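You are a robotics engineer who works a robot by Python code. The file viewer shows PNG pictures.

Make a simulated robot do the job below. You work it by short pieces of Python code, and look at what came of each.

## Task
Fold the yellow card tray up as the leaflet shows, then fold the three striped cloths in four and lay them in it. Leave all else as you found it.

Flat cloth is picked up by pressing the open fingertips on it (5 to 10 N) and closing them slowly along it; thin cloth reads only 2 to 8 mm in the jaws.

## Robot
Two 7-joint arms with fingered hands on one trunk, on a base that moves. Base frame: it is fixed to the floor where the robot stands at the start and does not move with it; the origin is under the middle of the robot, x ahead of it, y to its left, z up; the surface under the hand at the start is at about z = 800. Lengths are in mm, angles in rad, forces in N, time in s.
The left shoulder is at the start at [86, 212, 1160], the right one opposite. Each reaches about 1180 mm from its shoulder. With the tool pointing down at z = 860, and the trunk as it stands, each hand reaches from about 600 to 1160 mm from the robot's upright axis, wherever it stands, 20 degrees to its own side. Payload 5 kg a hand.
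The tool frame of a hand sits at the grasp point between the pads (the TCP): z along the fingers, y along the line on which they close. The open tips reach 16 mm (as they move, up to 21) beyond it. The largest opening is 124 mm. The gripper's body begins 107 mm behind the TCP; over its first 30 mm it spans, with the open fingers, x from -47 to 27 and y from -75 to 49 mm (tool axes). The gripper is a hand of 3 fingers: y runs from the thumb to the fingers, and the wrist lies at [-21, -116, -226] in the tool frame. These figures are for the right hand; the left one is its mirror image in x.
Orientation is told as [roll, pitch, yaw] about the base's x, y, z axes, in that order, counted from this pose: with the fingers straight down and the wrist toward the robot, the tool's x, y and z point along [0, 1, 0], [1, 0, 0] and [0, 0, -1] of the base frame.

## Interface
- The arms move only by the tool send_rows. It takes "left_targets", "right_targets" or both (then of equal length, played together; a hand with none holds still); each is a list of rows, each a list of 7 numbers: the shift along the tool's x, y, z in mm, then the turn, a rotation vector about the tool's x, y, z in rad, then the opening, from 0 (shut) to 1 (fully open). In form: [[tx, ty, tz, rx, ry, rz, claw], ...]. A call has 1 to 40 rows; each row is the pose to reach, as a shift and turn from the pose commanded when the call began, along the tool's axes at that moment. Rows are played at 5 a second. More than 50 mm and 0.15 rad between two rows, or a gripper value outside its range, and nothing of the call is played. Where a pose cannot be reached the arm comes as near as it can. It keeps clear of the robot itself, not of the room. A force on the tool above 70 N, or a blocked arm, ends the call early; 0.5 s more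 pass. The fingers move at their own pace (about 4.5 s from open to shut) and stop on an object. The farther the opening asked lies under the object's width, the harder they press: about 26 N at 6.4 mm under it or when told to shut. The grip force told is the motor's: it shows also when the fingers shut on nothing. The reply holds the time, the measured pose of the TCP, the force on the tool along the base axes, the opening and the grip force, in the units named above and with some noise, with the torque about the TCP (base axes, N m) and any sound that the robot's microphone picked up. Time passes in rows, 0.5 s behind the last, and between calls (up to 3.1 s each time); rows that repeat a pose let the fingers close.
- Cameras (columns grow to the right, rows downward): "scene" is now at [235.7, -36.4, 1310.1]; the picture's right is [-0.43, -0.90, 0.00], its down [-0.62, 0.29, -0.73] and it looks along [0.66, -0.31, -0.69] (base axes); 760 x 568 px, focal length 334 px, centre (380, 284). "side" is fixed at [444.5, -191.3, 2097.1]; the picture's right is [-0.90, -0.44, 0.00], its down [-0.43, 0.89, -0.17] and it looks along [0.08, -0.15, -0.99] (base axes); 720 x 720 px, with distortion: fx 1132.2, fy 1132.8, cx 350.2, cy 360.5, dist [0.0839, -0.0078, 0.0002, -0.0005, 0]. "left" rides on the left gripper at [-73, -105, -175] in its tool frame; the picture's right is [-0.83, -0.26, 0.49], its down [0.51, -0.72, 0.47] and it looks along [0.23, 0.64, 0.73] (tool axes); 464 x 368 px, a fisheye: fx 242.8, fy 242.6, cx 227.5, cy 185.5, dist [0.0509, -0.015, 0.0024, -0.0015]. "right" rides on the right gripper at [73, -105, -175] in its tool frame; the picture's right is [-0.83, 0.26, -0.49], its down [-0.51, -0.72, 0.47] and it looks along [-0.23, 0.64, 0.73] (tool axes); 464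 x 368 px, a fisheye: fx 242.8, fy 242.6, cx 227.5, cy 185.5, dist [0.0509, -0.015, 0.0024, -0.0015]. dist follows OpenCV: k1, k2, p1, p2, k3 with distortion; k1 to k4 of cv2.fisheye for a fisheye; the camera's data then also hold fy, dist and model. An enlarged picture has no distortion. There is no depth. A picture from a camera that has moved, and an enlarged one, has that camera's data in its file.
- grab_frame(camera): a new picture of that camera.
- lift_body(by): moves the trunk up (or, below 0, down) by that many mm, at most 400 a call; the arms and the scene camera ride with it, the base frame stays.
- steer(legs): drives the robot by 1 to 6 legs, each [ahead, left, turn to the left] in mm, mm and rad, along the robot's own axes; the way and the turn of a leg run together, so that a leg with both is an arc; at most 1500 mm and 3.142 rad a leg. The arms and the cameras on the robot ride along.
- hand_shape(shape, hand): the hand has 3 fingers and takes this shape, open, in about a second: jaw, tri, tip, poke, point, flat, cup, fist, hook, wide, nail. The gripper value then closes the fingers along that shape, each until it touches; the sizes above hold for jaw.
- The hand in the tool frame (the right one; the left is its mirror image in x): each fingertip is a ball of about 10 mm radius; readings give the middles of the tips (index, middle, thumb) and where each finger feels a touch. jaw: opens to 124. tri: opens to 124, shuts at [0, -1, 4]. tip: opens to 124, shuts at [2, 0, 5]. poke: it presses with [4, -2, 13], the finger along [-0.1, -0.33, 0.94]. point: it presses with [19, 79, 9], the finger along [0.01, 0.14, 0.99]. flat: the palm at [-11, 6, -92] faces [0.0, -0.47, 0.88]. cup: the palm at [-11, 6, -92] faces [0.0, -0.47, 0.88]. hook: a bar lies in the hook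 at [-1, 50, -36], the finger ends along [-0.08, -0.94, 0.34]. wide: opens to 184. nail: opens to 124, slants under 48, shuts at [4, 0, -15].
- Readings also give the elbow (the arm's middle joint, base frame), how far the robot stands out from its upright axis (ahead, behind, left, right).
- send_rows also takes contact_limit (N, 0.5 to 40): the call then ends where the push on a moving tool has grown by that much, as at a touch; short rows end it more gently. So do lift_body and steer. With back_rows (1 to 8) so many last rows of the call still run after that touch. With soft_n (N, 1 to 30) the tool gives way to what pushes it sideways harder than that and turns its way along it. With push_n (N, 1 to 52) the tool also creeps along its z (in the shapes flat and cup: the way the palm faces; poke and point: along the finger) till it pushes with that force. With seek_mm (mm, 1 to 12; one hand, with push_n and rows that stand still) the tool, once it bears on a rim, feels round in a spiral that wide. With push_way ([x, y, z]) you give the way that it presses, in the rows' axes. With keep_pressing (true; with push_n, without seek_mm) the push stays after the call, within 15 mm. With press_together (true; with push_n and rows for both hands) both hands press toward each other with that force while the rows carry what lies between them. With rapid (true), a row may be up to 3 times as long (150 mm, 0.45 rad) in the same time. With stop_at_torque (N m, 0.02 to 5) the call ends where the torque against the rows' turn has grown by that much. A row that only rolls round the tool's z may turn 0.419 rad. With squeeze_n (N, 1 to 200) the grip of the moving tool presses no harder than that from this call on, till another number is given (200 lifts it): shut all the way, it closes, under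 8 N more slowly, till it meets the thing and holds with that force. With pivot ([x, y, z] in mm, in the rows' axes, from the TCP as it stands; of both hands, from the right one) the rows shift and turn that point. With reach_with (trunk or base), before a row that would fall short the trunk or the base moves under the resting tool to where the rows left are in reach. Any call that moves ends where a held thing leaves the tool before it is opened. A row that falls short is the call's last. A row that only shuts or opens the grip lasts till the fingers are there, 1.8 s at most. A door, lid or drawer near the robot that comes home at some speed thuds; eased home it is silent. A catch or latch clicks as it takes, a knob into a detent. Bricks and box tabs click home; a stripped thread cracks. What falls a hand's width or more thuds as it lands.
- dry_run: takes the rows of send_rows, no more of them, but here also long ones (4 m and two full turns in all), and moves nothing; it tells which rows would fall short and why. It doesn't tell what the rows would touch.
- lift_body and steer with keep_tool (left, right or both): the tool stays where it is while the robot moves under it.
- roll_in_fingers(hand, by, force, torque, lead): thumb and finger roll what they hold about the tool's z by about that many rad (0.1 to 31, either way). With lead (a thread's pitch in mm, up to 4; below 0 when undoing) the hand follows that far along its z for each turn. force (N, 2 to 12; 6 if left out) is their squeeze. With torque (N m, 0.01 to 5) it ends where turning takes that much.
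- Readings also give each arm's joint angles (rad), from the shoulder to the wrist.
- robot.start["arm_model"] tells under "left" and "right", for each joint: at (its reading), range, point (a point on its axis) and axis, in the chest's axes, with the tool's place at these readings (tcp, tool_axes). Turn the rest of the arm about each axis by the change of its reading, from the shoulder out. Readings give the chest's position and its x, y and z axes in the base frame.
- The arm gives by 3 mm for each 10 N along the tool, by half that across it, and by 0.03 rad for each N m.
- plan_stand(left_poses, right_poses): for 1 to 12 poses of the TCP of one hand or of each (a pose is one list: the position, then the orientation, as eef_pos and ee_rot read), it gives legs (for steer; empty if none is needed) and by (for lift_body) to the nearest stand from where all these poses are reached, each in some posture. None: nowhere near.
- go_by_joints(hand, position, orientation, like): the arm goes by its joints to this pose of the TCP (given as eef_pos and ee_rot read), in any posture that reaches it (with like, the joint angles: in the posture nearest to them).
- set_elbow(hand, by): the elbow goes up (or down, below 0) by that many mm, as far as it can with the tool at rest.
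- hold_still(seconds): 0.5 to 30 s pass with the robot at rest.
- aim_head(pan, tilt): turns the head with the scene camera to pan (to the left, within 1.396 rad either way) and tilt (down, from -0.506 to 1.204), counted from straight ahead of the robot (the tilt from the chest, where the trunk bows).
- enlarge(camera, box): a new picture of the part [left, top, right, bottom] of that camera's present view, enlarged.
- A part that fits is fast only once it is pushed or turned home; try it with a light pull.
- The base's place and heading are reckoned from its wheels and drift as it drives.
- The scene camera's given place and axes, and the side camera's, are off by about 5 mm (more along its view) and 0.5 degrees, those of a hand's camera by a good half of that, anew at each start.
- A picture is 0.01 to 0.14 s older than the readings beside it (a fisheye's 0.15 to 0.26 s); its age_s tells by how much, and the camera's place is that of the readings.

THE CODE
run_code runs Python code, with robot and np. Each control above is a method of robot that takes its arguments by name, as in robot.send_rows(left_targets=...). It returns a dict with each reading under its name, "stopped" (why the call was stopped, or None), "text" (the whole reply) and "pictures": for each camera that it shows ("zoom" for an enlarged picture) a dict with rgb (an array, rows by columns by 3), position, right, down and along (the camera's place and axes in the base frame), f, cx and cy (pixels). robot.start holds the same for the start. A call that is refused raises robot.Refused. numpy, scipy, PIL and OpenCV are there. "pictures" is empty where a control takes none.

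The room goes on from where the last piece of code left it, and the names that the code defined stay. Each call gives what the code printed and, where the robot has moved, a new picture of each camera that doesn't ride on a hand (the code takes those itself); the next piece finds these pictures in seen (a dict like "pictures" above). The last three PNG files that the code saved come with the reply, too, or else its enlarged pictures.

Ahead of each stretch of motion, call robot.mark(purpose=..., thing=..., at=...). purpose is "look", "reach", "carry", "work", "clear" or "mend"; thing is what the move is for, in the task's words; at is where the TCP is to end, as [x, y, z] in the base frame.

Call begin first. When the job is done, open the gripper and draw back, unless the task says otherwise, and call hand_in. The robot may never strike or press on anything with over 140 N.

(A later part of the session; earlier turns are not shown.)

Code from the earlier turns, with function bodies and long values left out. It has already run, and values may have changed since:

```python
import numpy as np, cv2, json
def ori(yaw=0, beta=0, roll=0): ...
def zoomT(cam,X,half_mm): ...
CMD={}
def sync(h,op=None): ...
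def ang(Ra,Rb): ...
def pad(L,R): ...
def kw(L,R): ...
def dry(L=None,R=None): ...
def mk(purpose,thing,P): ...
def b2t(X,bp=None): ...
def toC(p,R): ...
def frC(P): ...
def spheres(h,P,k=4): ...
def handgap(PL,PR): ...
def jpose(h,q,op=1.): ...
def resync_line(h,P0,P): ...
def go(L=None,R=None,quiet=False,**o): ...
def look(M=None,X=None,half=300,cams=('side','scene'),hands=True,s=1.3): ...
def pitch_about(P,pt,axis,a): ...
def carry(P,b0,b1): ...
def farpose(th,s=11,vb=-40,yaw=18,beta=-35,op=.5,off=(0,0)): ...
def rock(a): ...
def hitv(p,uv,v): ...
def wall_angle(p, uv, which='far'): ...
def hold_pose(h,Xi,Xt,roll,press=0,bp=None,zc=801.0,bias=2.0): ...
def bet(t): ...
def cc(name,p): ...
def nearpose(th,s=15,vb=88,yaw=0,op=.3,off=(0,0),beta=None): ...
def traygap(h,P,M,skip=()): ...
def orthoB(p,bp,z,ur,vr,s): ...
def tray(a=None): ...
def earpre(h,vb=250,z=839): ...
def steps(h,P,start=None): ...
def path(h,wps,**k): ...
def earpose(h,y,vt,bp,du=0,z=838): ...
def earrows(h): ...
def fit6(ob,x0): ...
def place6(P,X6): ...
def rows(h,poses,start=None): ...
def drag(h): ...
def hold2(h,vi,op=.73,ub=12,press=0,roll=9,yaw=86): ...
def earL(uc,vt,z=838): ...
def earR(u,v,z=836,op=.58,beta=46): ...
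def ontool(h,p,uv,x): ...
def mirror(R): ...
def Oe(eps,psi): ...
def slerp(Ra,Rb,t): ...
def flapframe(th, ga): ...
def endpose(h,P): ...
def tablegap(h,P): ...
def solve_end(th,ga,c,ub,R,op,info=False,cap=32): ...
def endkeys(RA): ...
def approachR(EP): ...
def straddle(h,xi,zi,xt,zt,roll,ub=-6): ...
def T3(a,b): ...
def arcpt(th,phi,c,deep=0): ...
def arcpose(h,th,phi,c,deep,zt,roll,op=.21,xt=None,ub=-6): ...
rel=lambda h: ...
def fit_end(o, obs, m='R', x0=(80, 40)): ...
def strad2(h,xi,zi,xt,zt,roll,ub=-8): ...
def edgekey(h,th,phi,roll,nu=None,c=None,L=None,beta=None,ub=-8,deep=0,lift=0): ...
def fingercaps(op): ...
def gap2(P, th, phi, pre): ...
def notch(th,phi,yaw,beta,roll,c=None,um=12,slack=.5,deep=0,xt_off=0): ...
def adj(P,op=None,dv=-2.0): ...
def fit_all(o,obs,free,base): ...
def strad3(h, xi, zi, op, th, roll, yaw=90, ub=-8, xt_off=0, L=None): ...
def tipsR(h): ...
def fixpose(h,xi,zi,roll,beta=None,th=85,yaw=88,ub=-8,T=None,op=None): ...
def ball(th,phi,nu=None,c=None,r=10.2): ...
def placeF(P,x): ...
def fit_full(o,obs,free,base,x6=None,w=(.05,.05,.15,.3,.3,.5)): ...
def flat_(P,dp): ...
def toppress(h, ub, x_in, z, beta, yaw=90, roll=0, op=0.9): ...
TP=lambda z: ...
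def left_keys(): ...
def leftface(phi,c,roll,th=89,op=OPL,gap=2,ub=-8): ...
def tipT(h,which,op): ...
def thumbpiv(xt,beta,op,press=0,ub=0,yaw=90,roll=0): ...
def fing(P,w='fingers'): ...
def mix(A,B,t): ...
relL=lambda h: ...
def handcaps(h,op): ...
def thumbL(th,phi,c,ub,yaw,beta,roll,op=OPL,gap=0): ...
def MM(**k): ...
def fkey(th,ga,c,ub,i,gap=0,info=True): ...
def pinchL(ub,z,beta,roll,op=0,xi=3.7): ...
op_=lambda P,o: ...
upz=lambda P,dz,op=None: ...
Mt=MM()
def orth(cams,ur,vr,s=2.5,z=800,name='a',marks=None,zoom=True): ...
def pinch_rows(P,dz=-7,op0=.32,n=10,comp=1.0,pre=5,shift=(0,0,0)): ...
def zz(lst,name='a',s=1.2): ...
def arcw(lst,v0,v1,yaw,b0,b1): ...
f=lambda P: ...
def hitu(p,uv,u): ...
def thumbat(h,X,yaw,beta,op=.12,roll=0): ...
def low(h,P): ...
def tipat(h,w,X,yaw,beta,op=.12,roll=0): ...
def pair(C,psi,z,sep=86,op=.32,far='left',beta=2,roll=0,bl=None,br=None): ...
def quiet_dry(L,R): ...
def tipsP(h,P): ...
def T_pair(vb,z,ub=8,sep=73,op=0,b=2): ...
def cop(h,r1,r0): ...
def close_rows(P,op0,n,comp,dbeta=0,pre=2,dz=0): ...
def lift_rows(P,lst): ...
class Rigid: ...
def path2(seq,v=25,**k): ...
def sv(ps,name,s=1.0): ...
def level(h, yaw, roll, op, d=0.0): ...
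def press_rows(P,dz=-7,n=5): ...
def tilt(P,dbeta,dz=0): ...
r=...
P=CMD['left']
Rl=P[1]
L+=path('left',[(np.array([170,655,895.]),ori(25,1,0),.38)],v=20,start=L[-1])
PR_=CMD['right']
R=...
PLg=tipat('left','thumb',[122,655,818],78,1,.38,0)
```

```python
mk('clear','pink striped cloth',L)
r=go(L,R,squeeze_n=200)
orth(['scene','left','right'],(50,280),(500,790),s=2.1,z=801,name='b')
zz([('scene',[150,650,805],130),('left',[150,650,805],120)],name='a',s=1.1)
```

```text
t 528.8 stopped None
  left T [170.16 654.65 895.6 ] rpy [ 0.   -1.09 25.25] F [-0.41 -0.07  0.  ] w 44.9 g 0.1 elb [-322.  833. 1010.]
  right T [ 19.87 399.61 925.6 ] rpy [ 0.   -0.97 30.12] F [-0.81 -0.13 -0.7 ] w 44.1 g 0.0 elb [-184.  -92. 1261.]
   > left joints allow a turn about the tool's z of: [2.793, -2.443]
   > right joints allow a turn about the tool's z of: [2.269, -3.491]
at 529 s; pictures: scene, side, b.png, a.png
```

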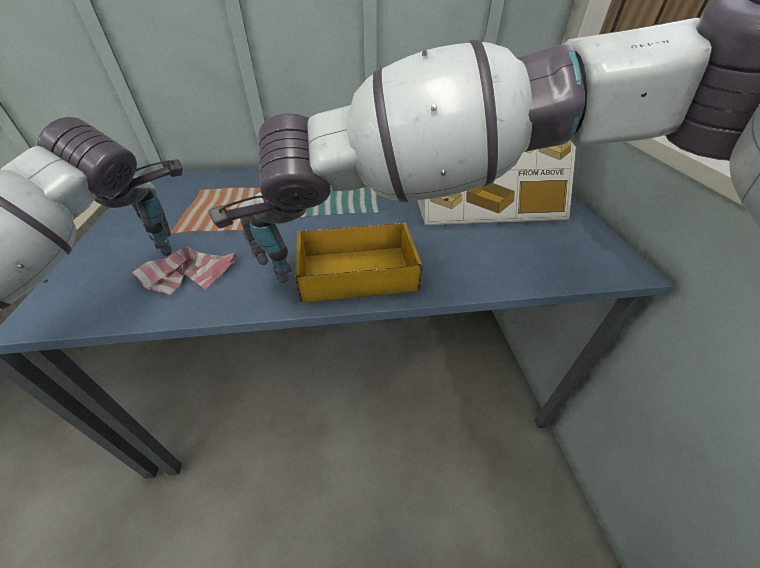

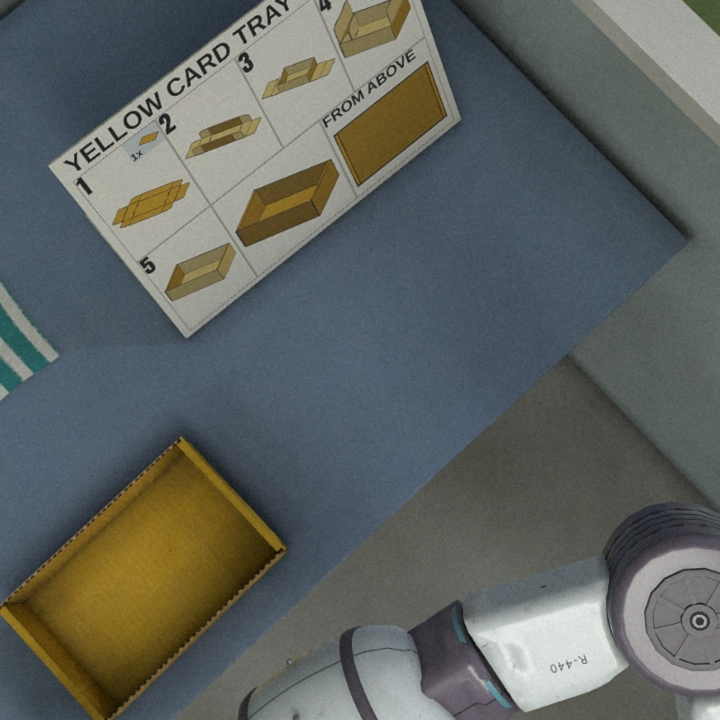

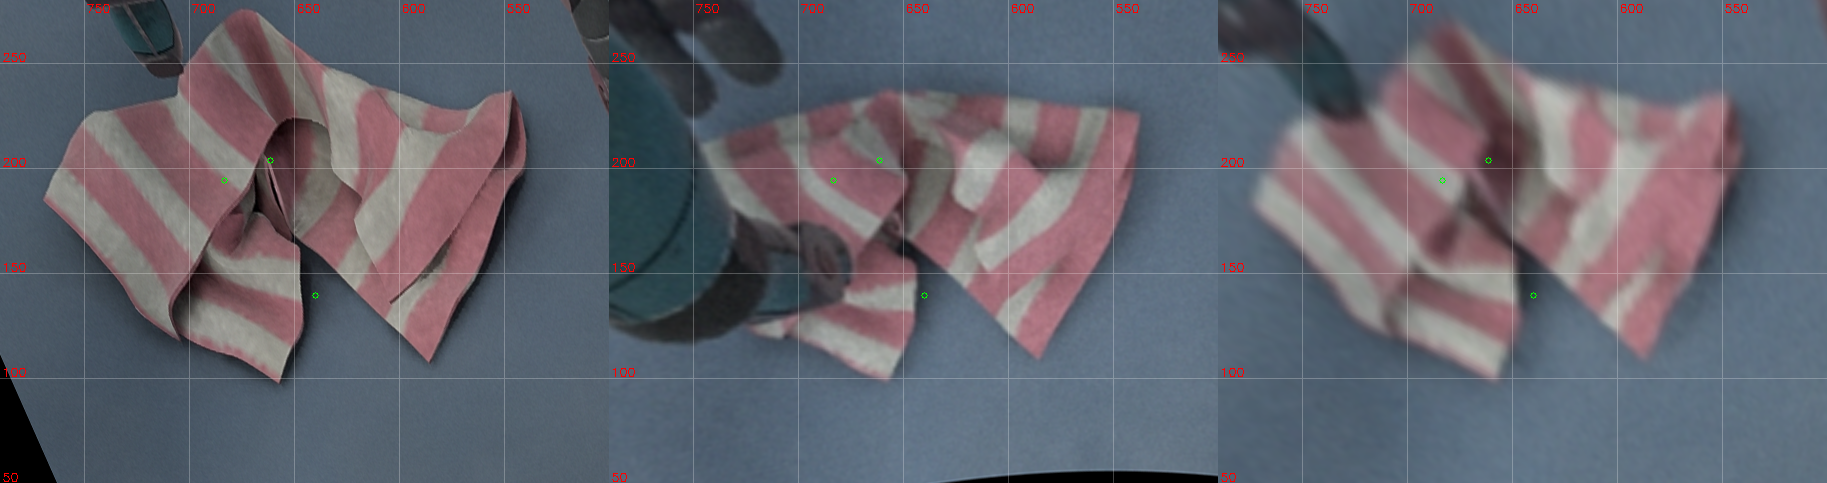

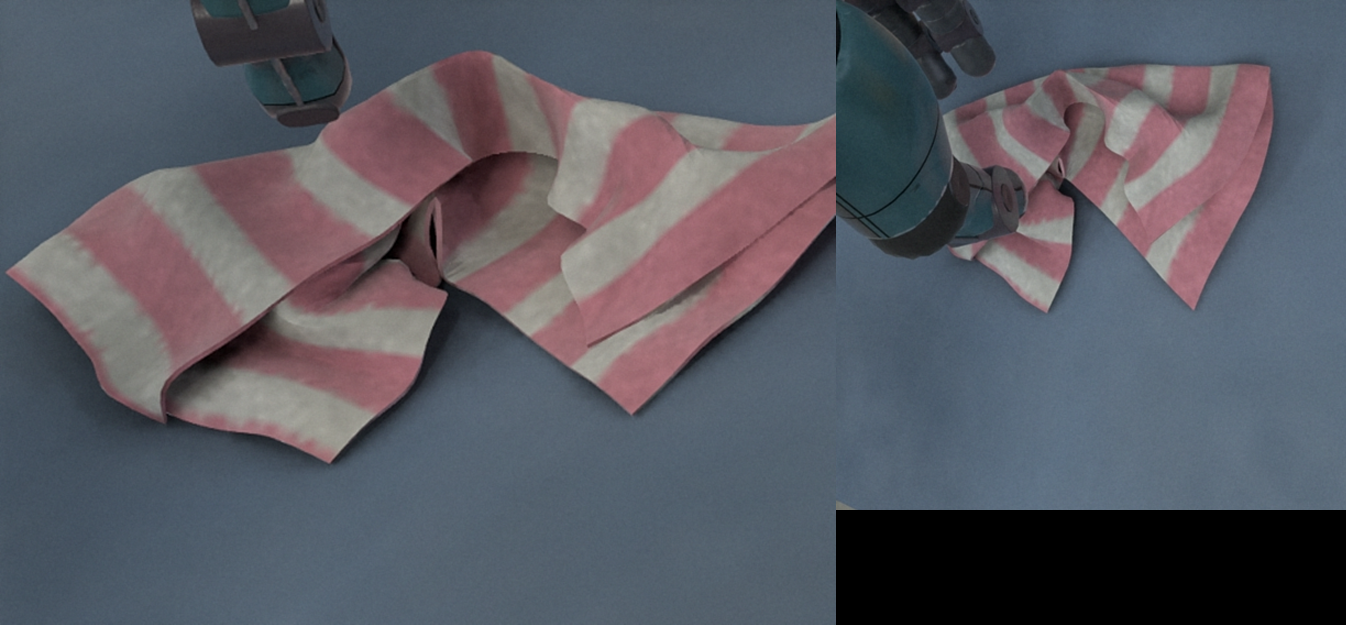

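```python
op=.32
PLg=tipat('left','thumb',[120,650,817],71,.6,op,0)
L=path('left',[(np.array([140,672,872.]),ori(58,1,0),.34),upz(PLg,26)],v=16)
print(tipsP('left',PLg),len(L),min(handgap(a,CMD['right']) for a in L+[PLg]))
q=quiet_dry(L+[PLg],None); print(q)
if 'every row' in q:
    mk('reach','pink striped cloth',L)
    r=go(L,None)
    orth(['scene','left','right'],(70,220),(610,770),s=3.5,z=801,name='b')
```

```text
[array([147.8, 703.9, 816.4]), array([125. , 712.1, 816.4]), array([120., 650., 817.])] 10 (np.float64(86.1), 'wrist2', 'index0')
every row is in reach
t 531.3 stopped None
  left T [129.67 677.91 847.4 ] rpy [-0.17 -0.4  71.09] F [-0.45  0.03  0.  ] w 40.6 g 0.0 elb [-301.  796.  976.]
  right T [ 19.74 399.66 925.8 ] rpy [-0.11 -0.97 30.12] F [-0.81 -0.13 -0.7 ] w 44.1 g 0.0 elb [-184.  -92. 1261.]
   > left joints allow a turn about the tool's z of: [4.363, -1.396]
at 531 s; pictures: scene, side, b.png
```

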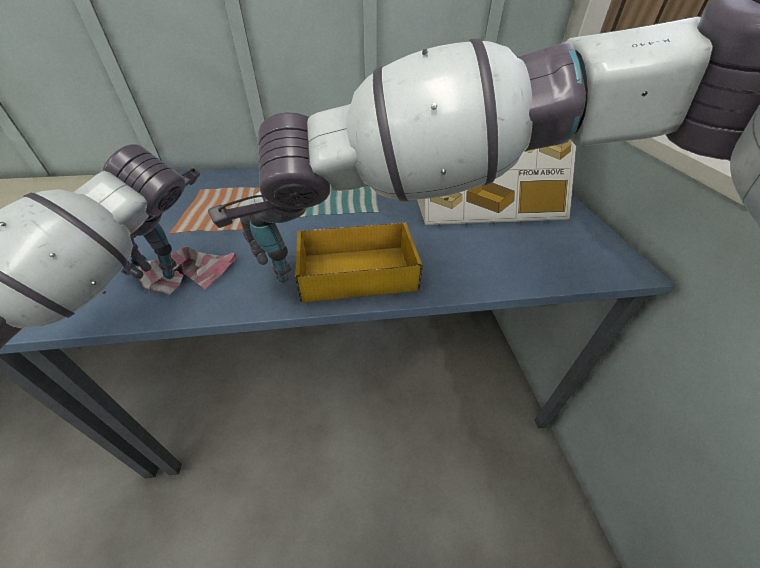

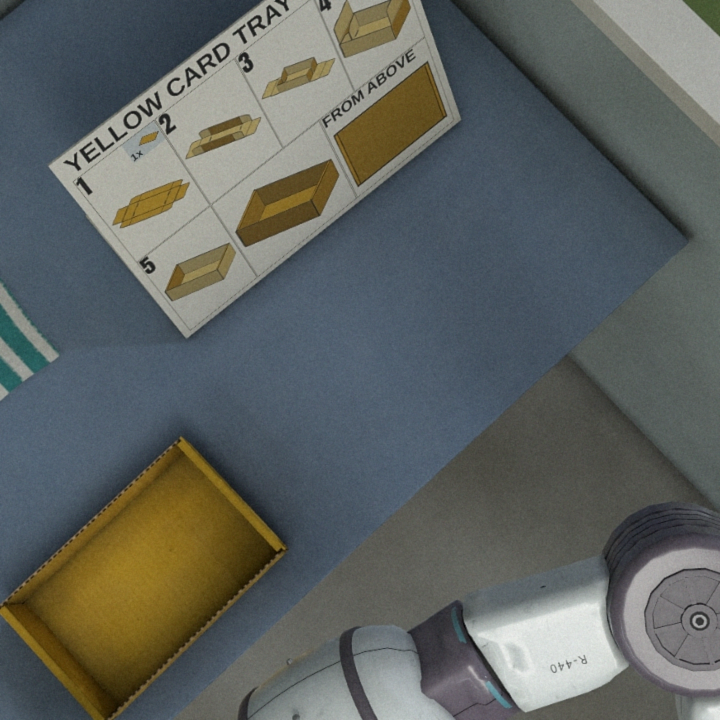

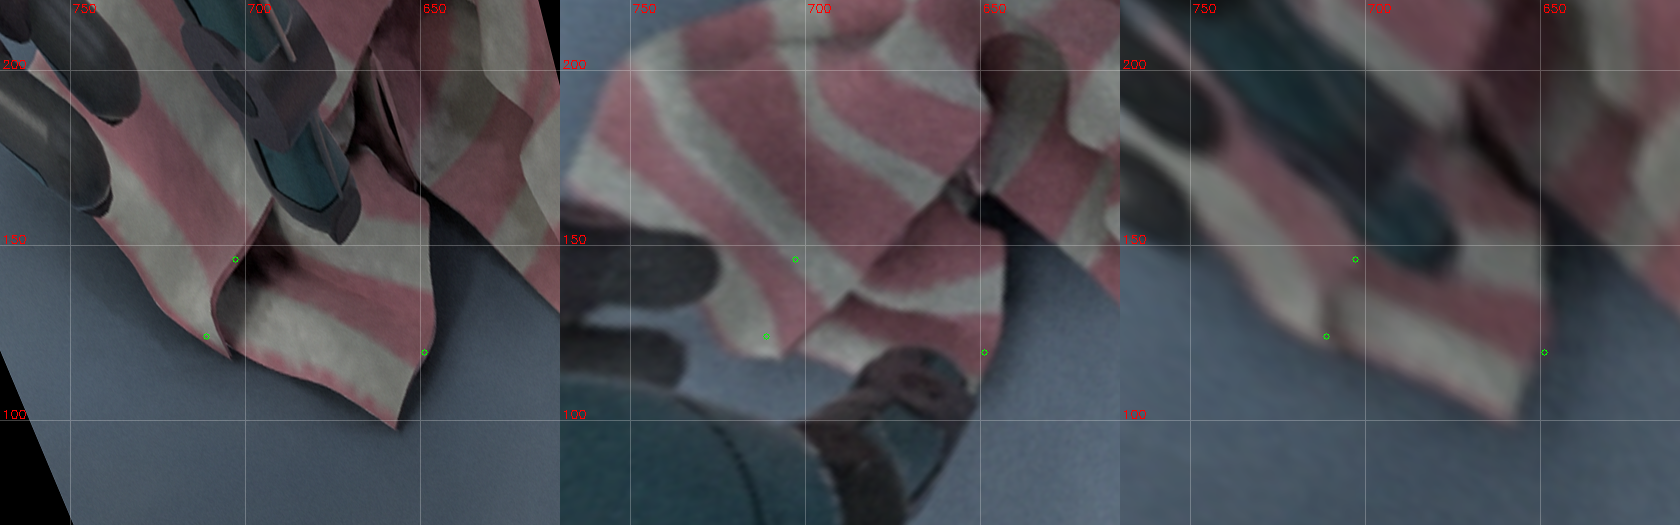

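```python
Pa=tipat('left','thumb',[122,648,813.5],71,.6,.03,0)
L=path('left',[upz(op_(Pa,.12),16),upz(Pa,5),Pa],v=7)
for o in np.linspace(.08,.32,6): L.append(tipat('left','thumb',[123,650,813.5],71,.6,o,0))
print(len(L),tipsP('left',Pa),tipsP('left',L[-1]))
mk('reach','pink striped cloth',L)
r=go(L,None)
zz([('scene',[130,680,808],70),('left',[130,685,808],65),('right',[130,680,808],70)],name='a',s=1.0)
```

```text
14 [array([138.3, 668.5, 812.6]), array([115.4, 676.4, 812.6]), array([122. , 648. , 813.5])] [array([150.8, 703.9, 812.9]), array([128. , 712.1, 812.9]), array([123. , 650. , 813.5])]
t 535.3 stopped None
  left T [132.77 678.04 818.5 ] rpy [-0.17 -0.4  71.03] F [-0.46 -0.2   0.  ] w 38.3 g 0.1 elb [-304.  792.  966.]
  right T [ 19.74 399.66 925.7 ] rpy [-0.11 -0.97 30.12] F [-0.72 -0.09 -0.8 ] w 44.1 g 0.1 elb [-184.  -92. 1261.]
   > left joints allow a turn about the tool's z of: [4.363, -1.396]
at 535 s; pictures: scene, side, a.png
```

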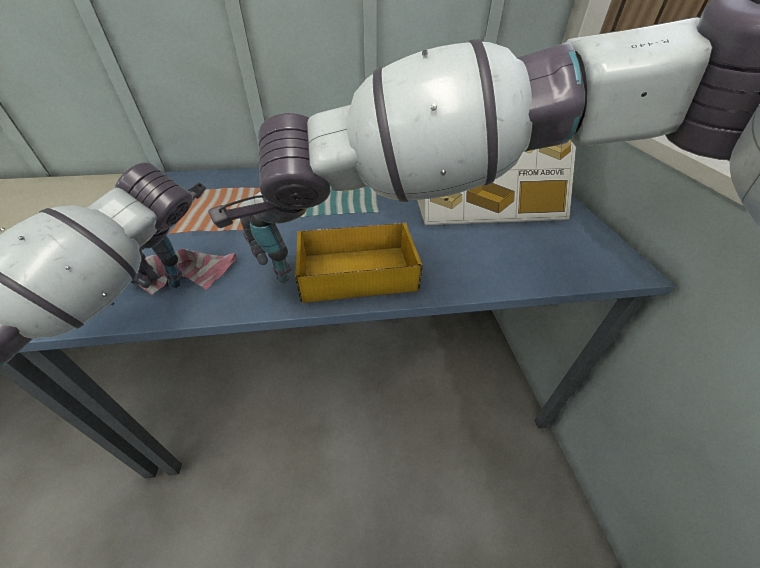

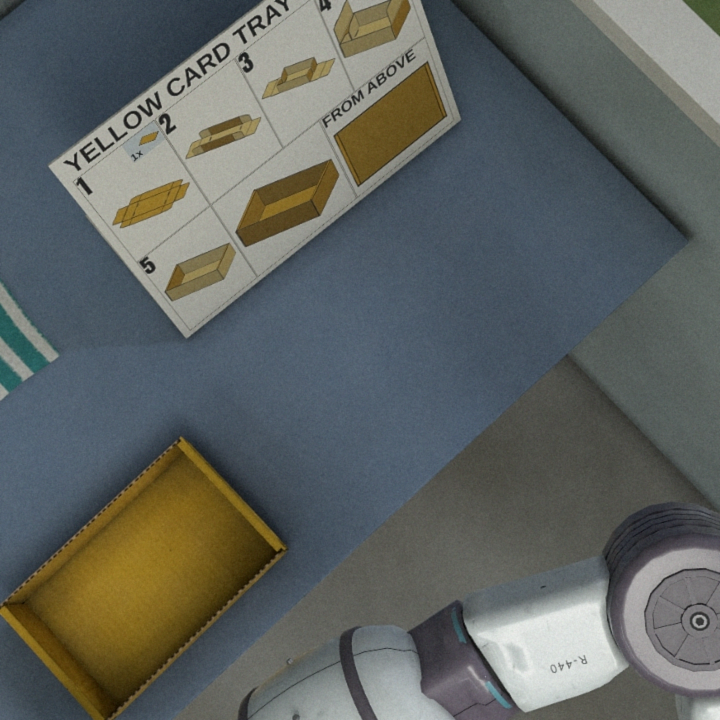

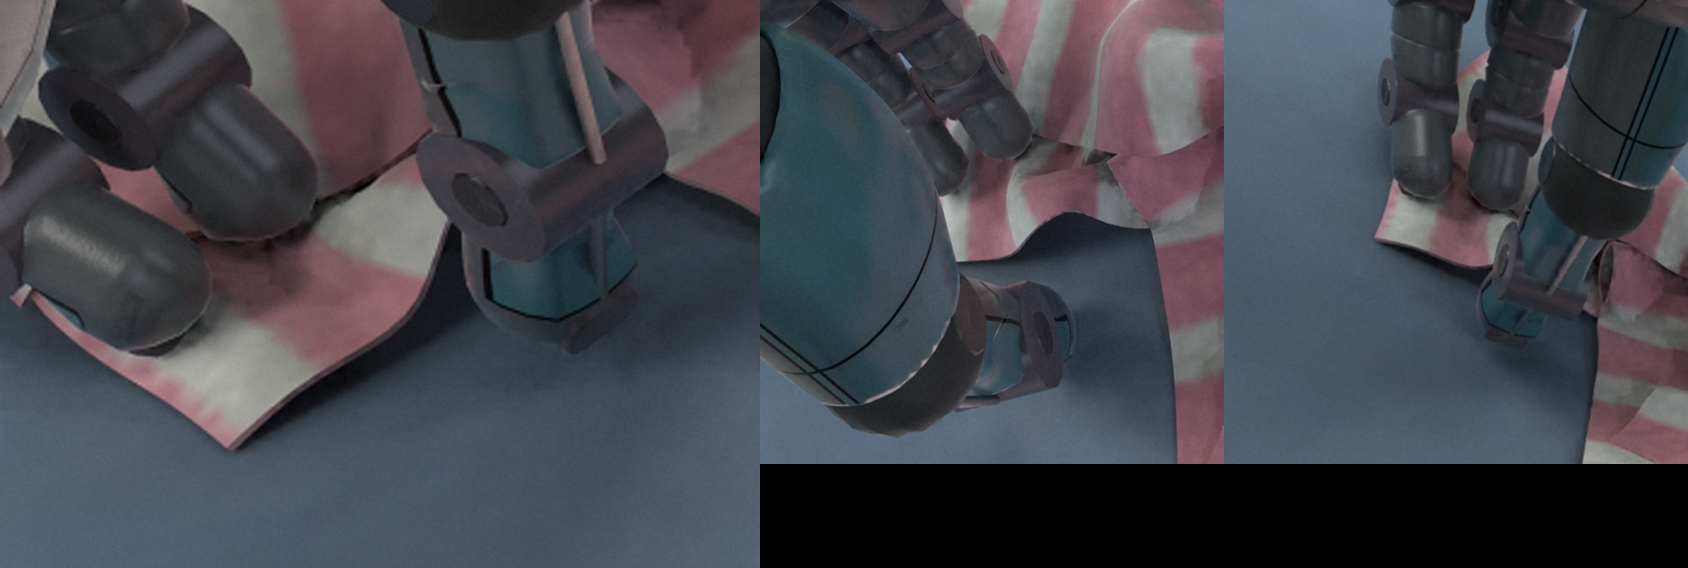

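```python
P=CMD['left']; y=P[1][:,1].copy(); y[2]=0; y/=np.linalg.norm(y)
P2=(P[0]+y*14+[0,0,2],P[1],.32)
L=[upz(P,10),(P[0]+y*5+[0,0,16],P[1],.32),(P[0]+y*13+[0,0,14],P[1],.32),P2]
mk('reach','pink striped cloth',L)
r=go(L,None,quiet=True)
orth(['scene','left','right'],(70,220),(630,790),s=3.5,z=801,name='b')
zz([('scene',[135,700,808],70),('left',[135,700,808],65),('right',[135,700,808],70)],name='a',s=1.0)
```

```text
at 537 s; pictures: scene, side, b.png, a.png
```

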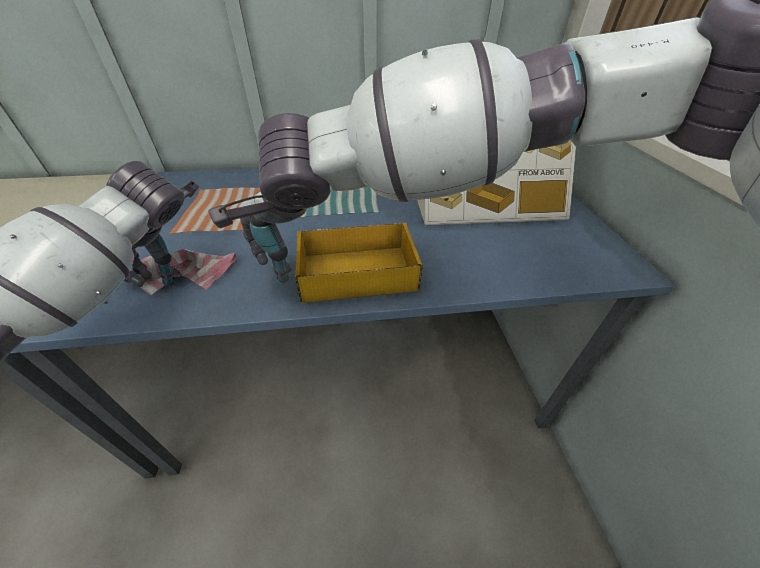

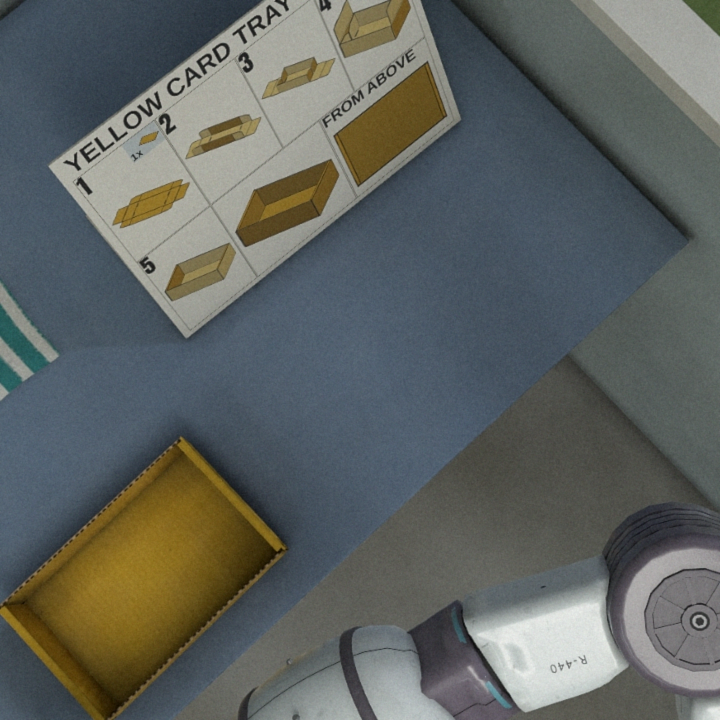

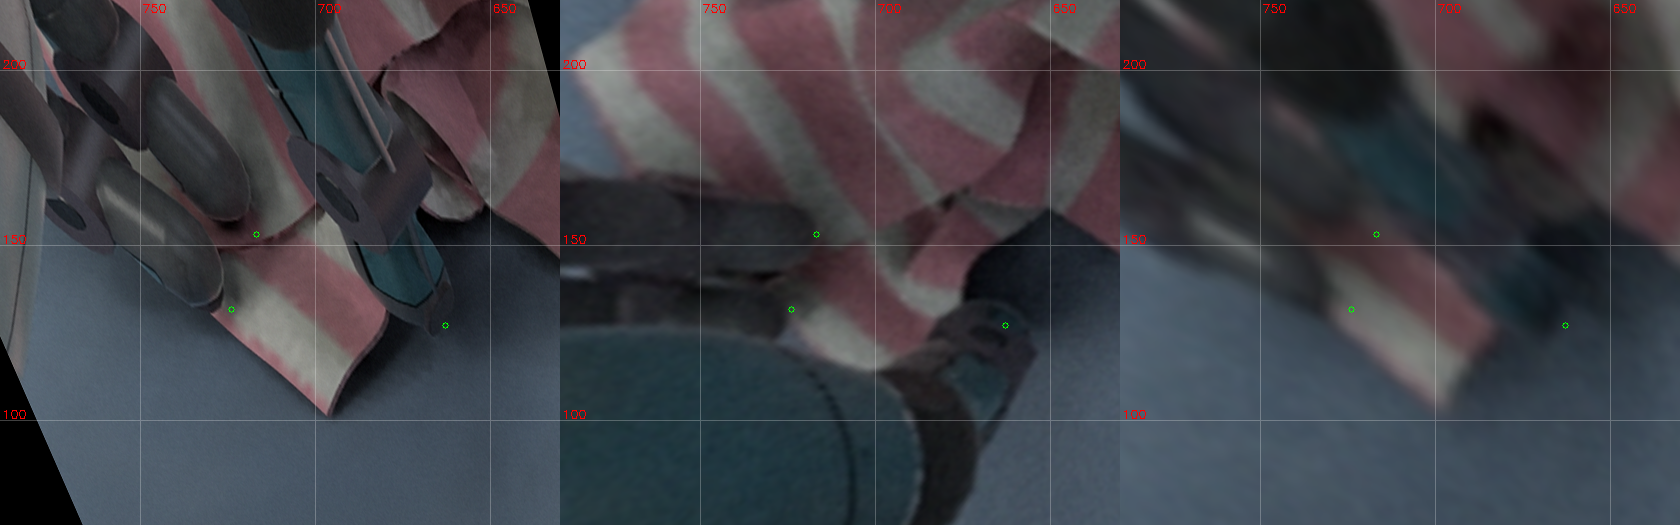

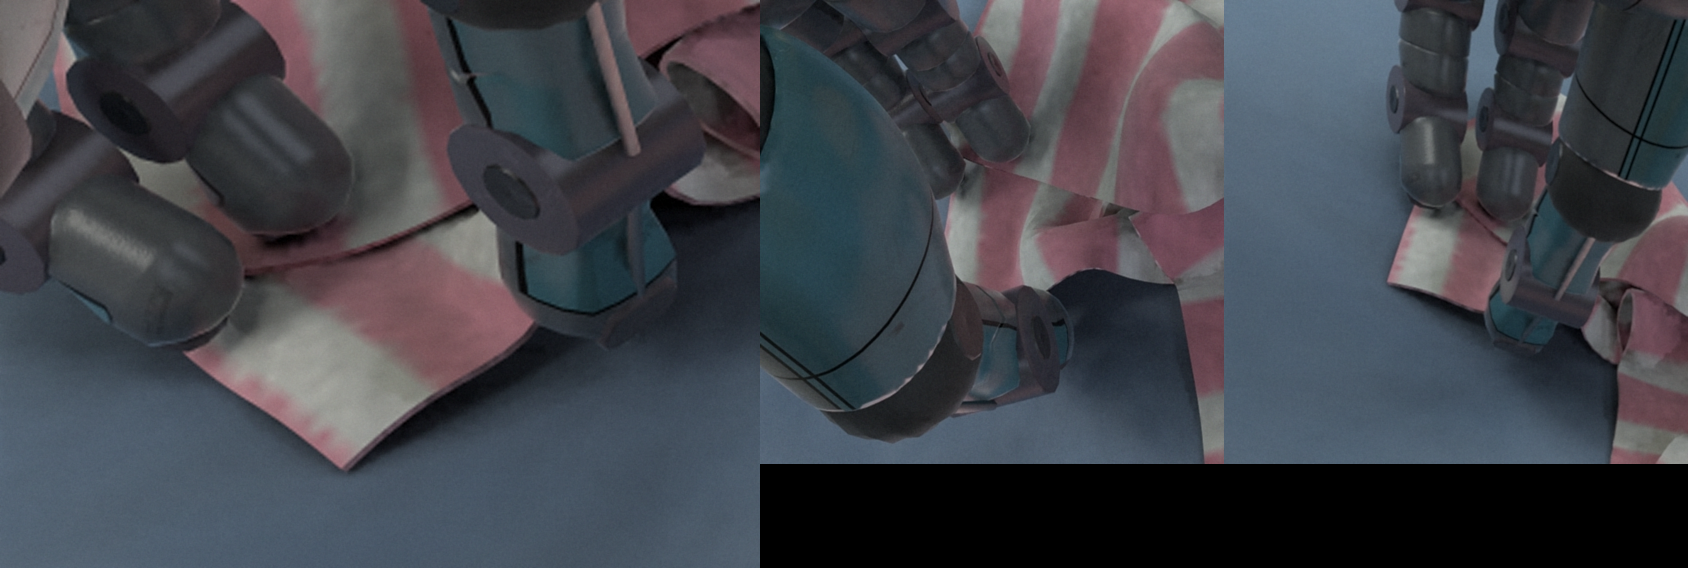

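```python
P=CMD['left']
P2=(P[0]+y*11+[0,0,1],P[1],.32)
L=[upz(P,14),upz(P,24),(P[0]+y*11+[0,0,24],P[1],.32),(P[0]+y*11+[0,0,12],P[1],.32),P2]
mk('reach','pink striped cloth',L)
r=go(L,None,quiet=True)
orth(['scene','left'],(70,220),(630,790),s=3.5,z=801,name='b')
```

```text
at 538 s; pictures: scene, side, b.png
```

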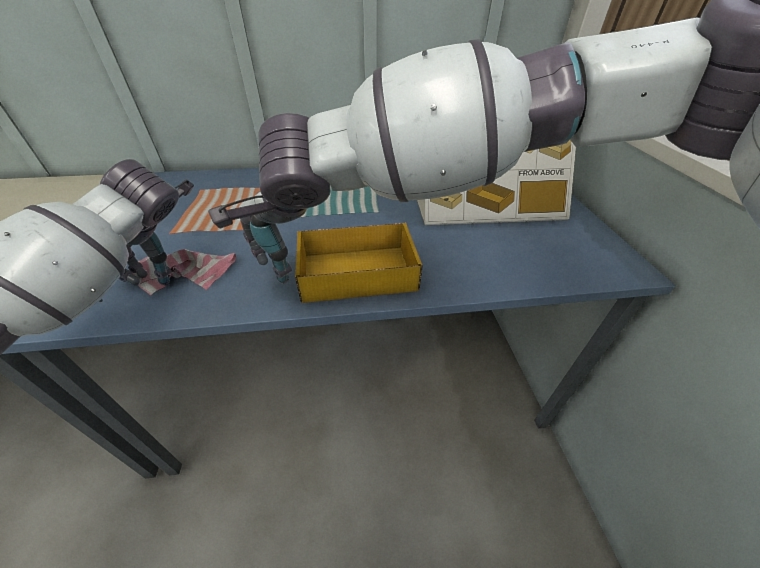

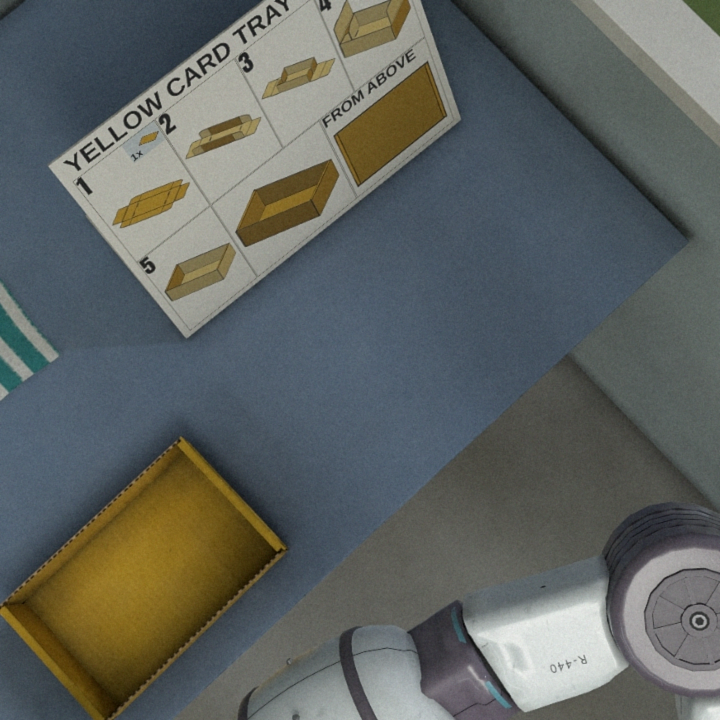

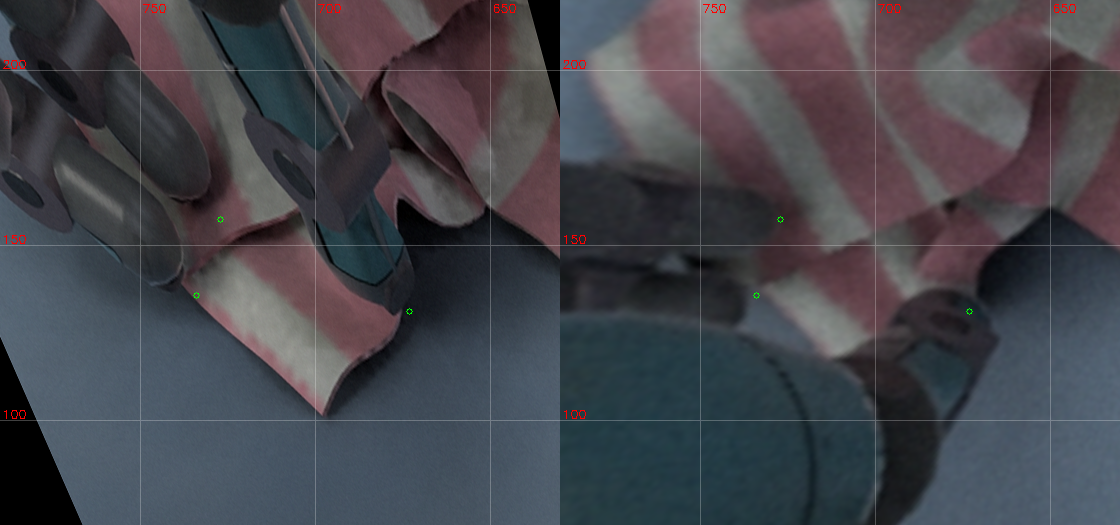

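```python
L=pinch_rows(CMD['left'],-7,.32,10,-1,pre=4)
mk('work','pink striped cloth',L)
r2=go(L,None,push_n=7); CMD['left']=op_(CMD['left'],0)
print(cop('left',r2,r))
if not r2['stopped']:
    P=CMD['left']; L=[(P[0]+[du,0,z],P[1],0) for z,du in((3,0),(8,0),(16,0),(28,-2),(44,-5),(62,-8))]
    mk('carry','pink striped cloth',L)
    r=go(L,None)
zz([('scene',[150,700,830],110),('left',[145,710,840],90),('right',[145,700,830],110)],name='a',s=1.0)
```

```text
t 541.7 stopped None
  left T [146.14 718.77 813.9 ] rpy [-0.23 -0.8  71.03] F [-1.17 -1.59  7.9 ] w 6.4 g 25.4 elb [-309.  799.  970.]
  right T [ 19.02 399.57 926.3 ] rpy [-0.11 -0.97 30.12] F [-1.05 -0.34 -0.5 ] w 44.1 g 0.1 elb [-184.  -92. 1261.]
   > left joints allow a turn about the tool's z of: [3.491, -1.745]
(array([ 0.1, -1.5, -7.8]), np.float64(-8.6), np.float64(7.0))
t 543.4 stopped None
  left T [138.67 719.71 872.5 ] rpy [-0.   -0.57 71.03] F [-0.63 -0.05 -0.2 ] w 3.5 g 25.4 elb [-304.  806.  988.]
  right T [ 19.52 399.67 926.1 ] rpy [ 0.   -0.97 30.12] F [-1.   -0.21 -0.5 ] w 44.1 g 0.1 elb [-184.  -92. 1261.]
   > left joints allow a turn about the tool's z of: [4.189, -1.571]
at 544 s; pictures: scene, side, a.png
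```

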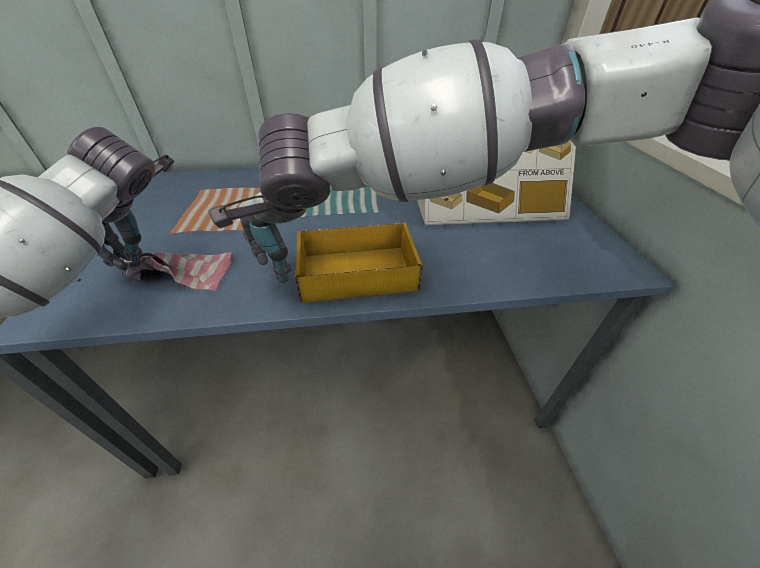

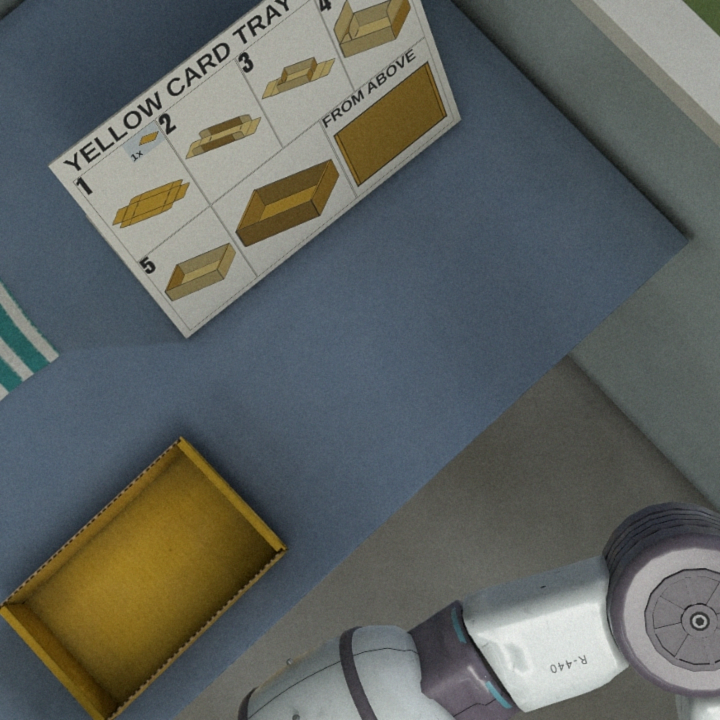

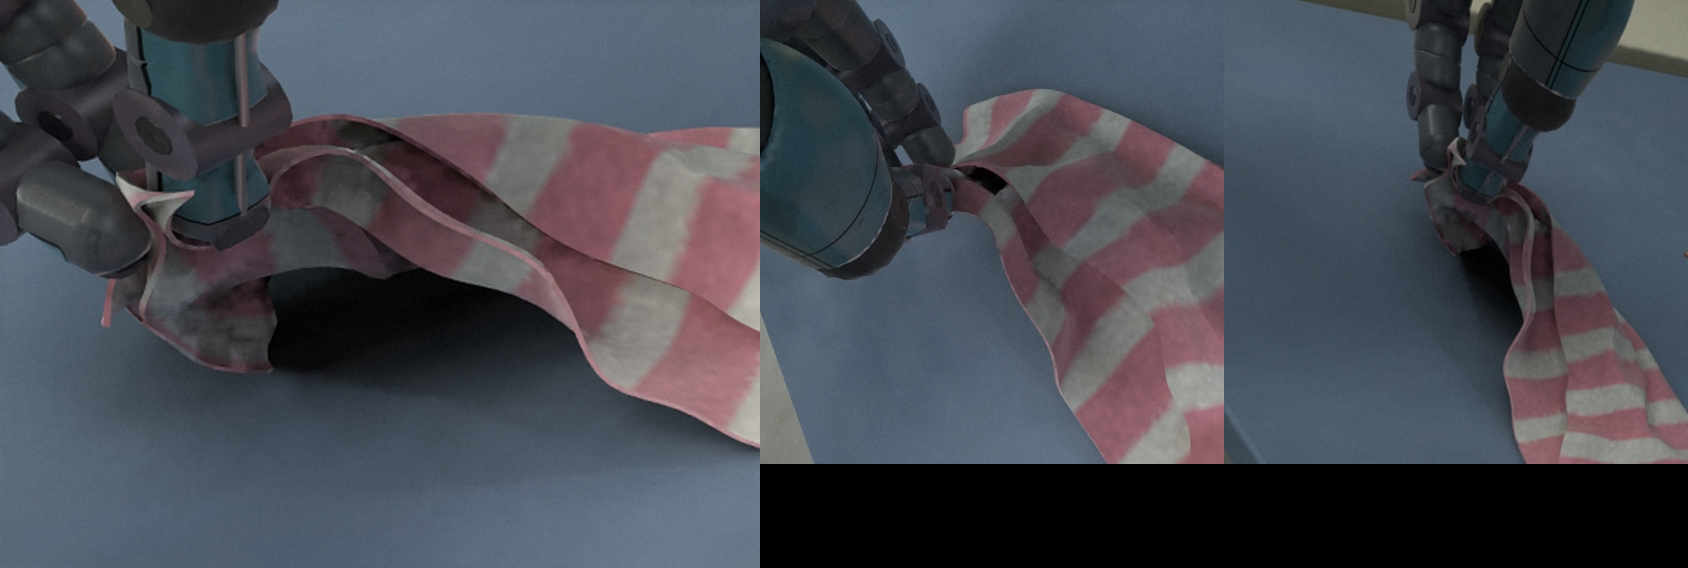

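```python
sync('left',0)
L=path('left',[(np.array([145,705,940.]),ori(55,0,0),0),(np.array([165,675,1020.]),ori(30,0,0),0),(np.array([190,650,1090.]),ori(5,0,0),0)],v=22)
q=quiet_dry(L,None); print(len(L),q,min(handgap(a,CMD['right']) for a in L))
if 'every row' in q:
    mk('mend','pink striped cloth',L)
    r=go(L,None)
zz([('scene',[185,645,960],190),('right',[185,645,960],190)],name='a',s=1.2)
```

```text
13 every row is in reach (np.float64(143.7), 'wrist2', 'palm')
t 547.0 stopped None
  left T [ 190.52  649.75 1089.5 ] rpy [-0.11  0.11  5.03] F [-0.41 -0.07 -0.1 ] w 3.5 g 26.3 elb [-275.  814. 1089.]
  right T [ 19.78 399.57 925.7 ] rpy [ 0.   -0.97 30.12] F [-0.87 -0.26 -0.6 ] w 44.1 g 0.0 elb [-184.  -92. 1261.]
   > left joints allow a turn about the tool's z of: [1.92, -2.269]
at 548 s; pictures: scene, side, a.png
```

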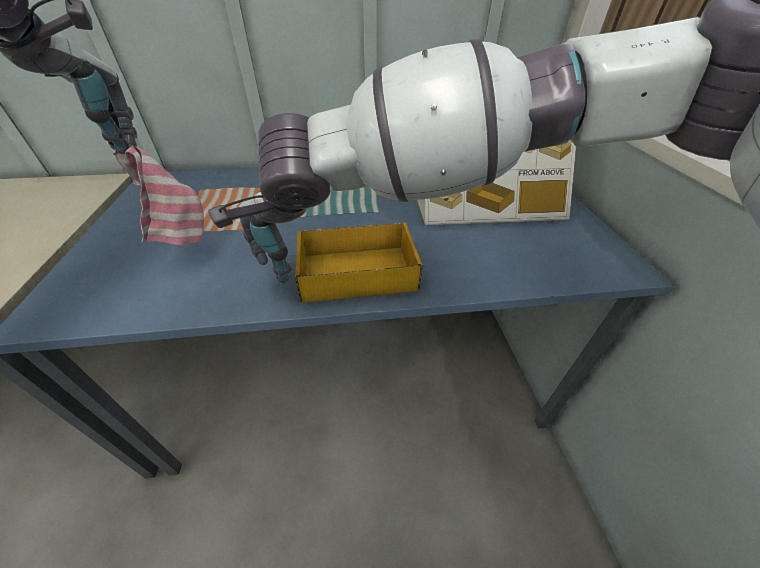

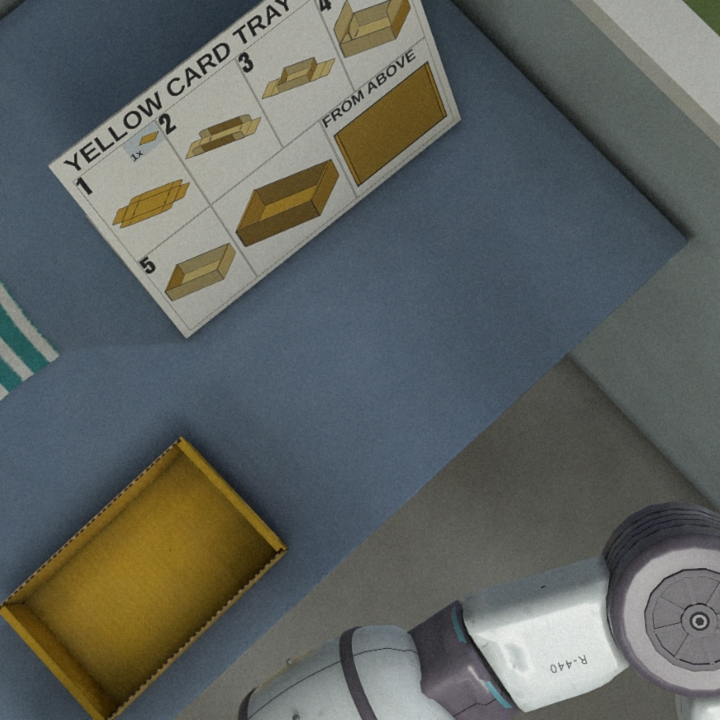

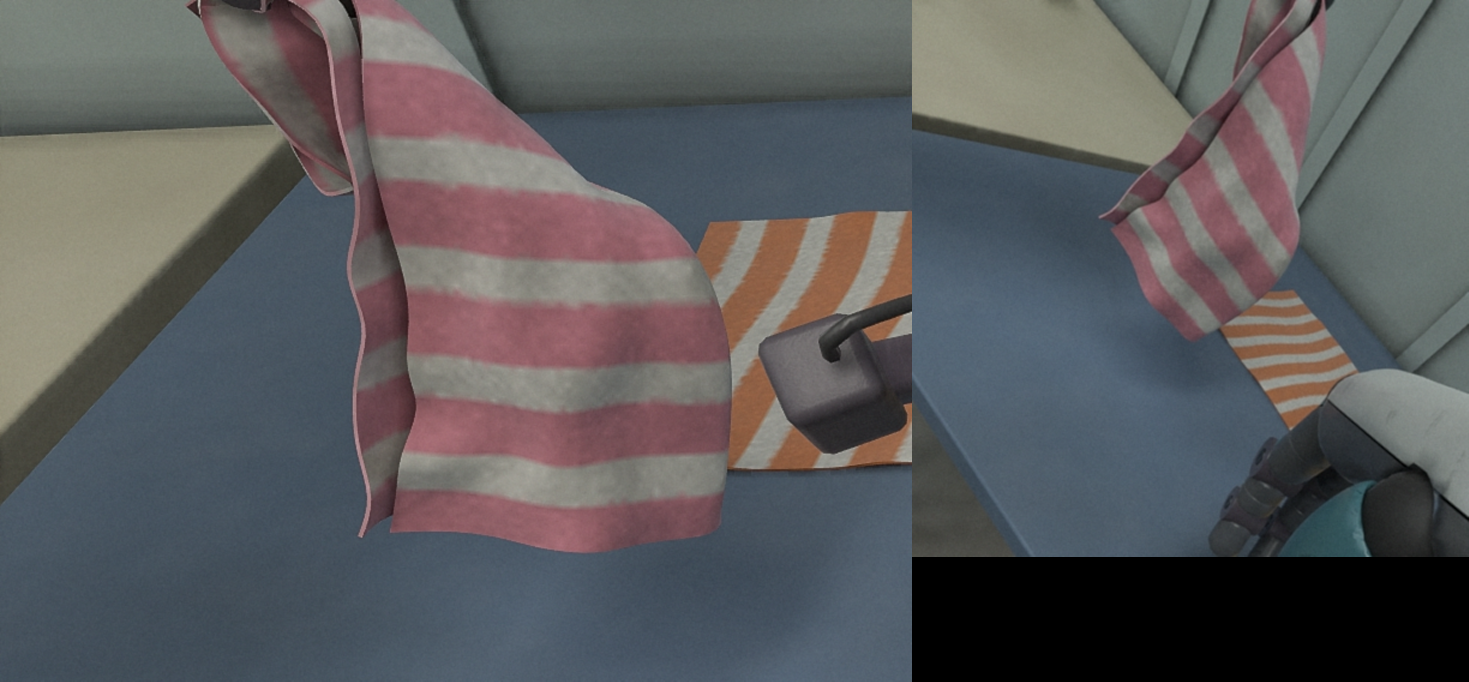

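```python
pS=zoomT('scene',[190,610,890],100); pR=zoomT('right',[190,610,900],110); pS2=zoomT('scene',[190,655,1060],70); pL=zoomT('left',[190,630,1000],110)
sv([pS,pR],'a',1.3); sv([pS2,pL],'b',1.3)
```

```text
[(738, 988, 3), (603, 603, 3)]
[(738, 988, 3), (603, 603, 3)]
at 548 s; pictures: a.png, b.png
```

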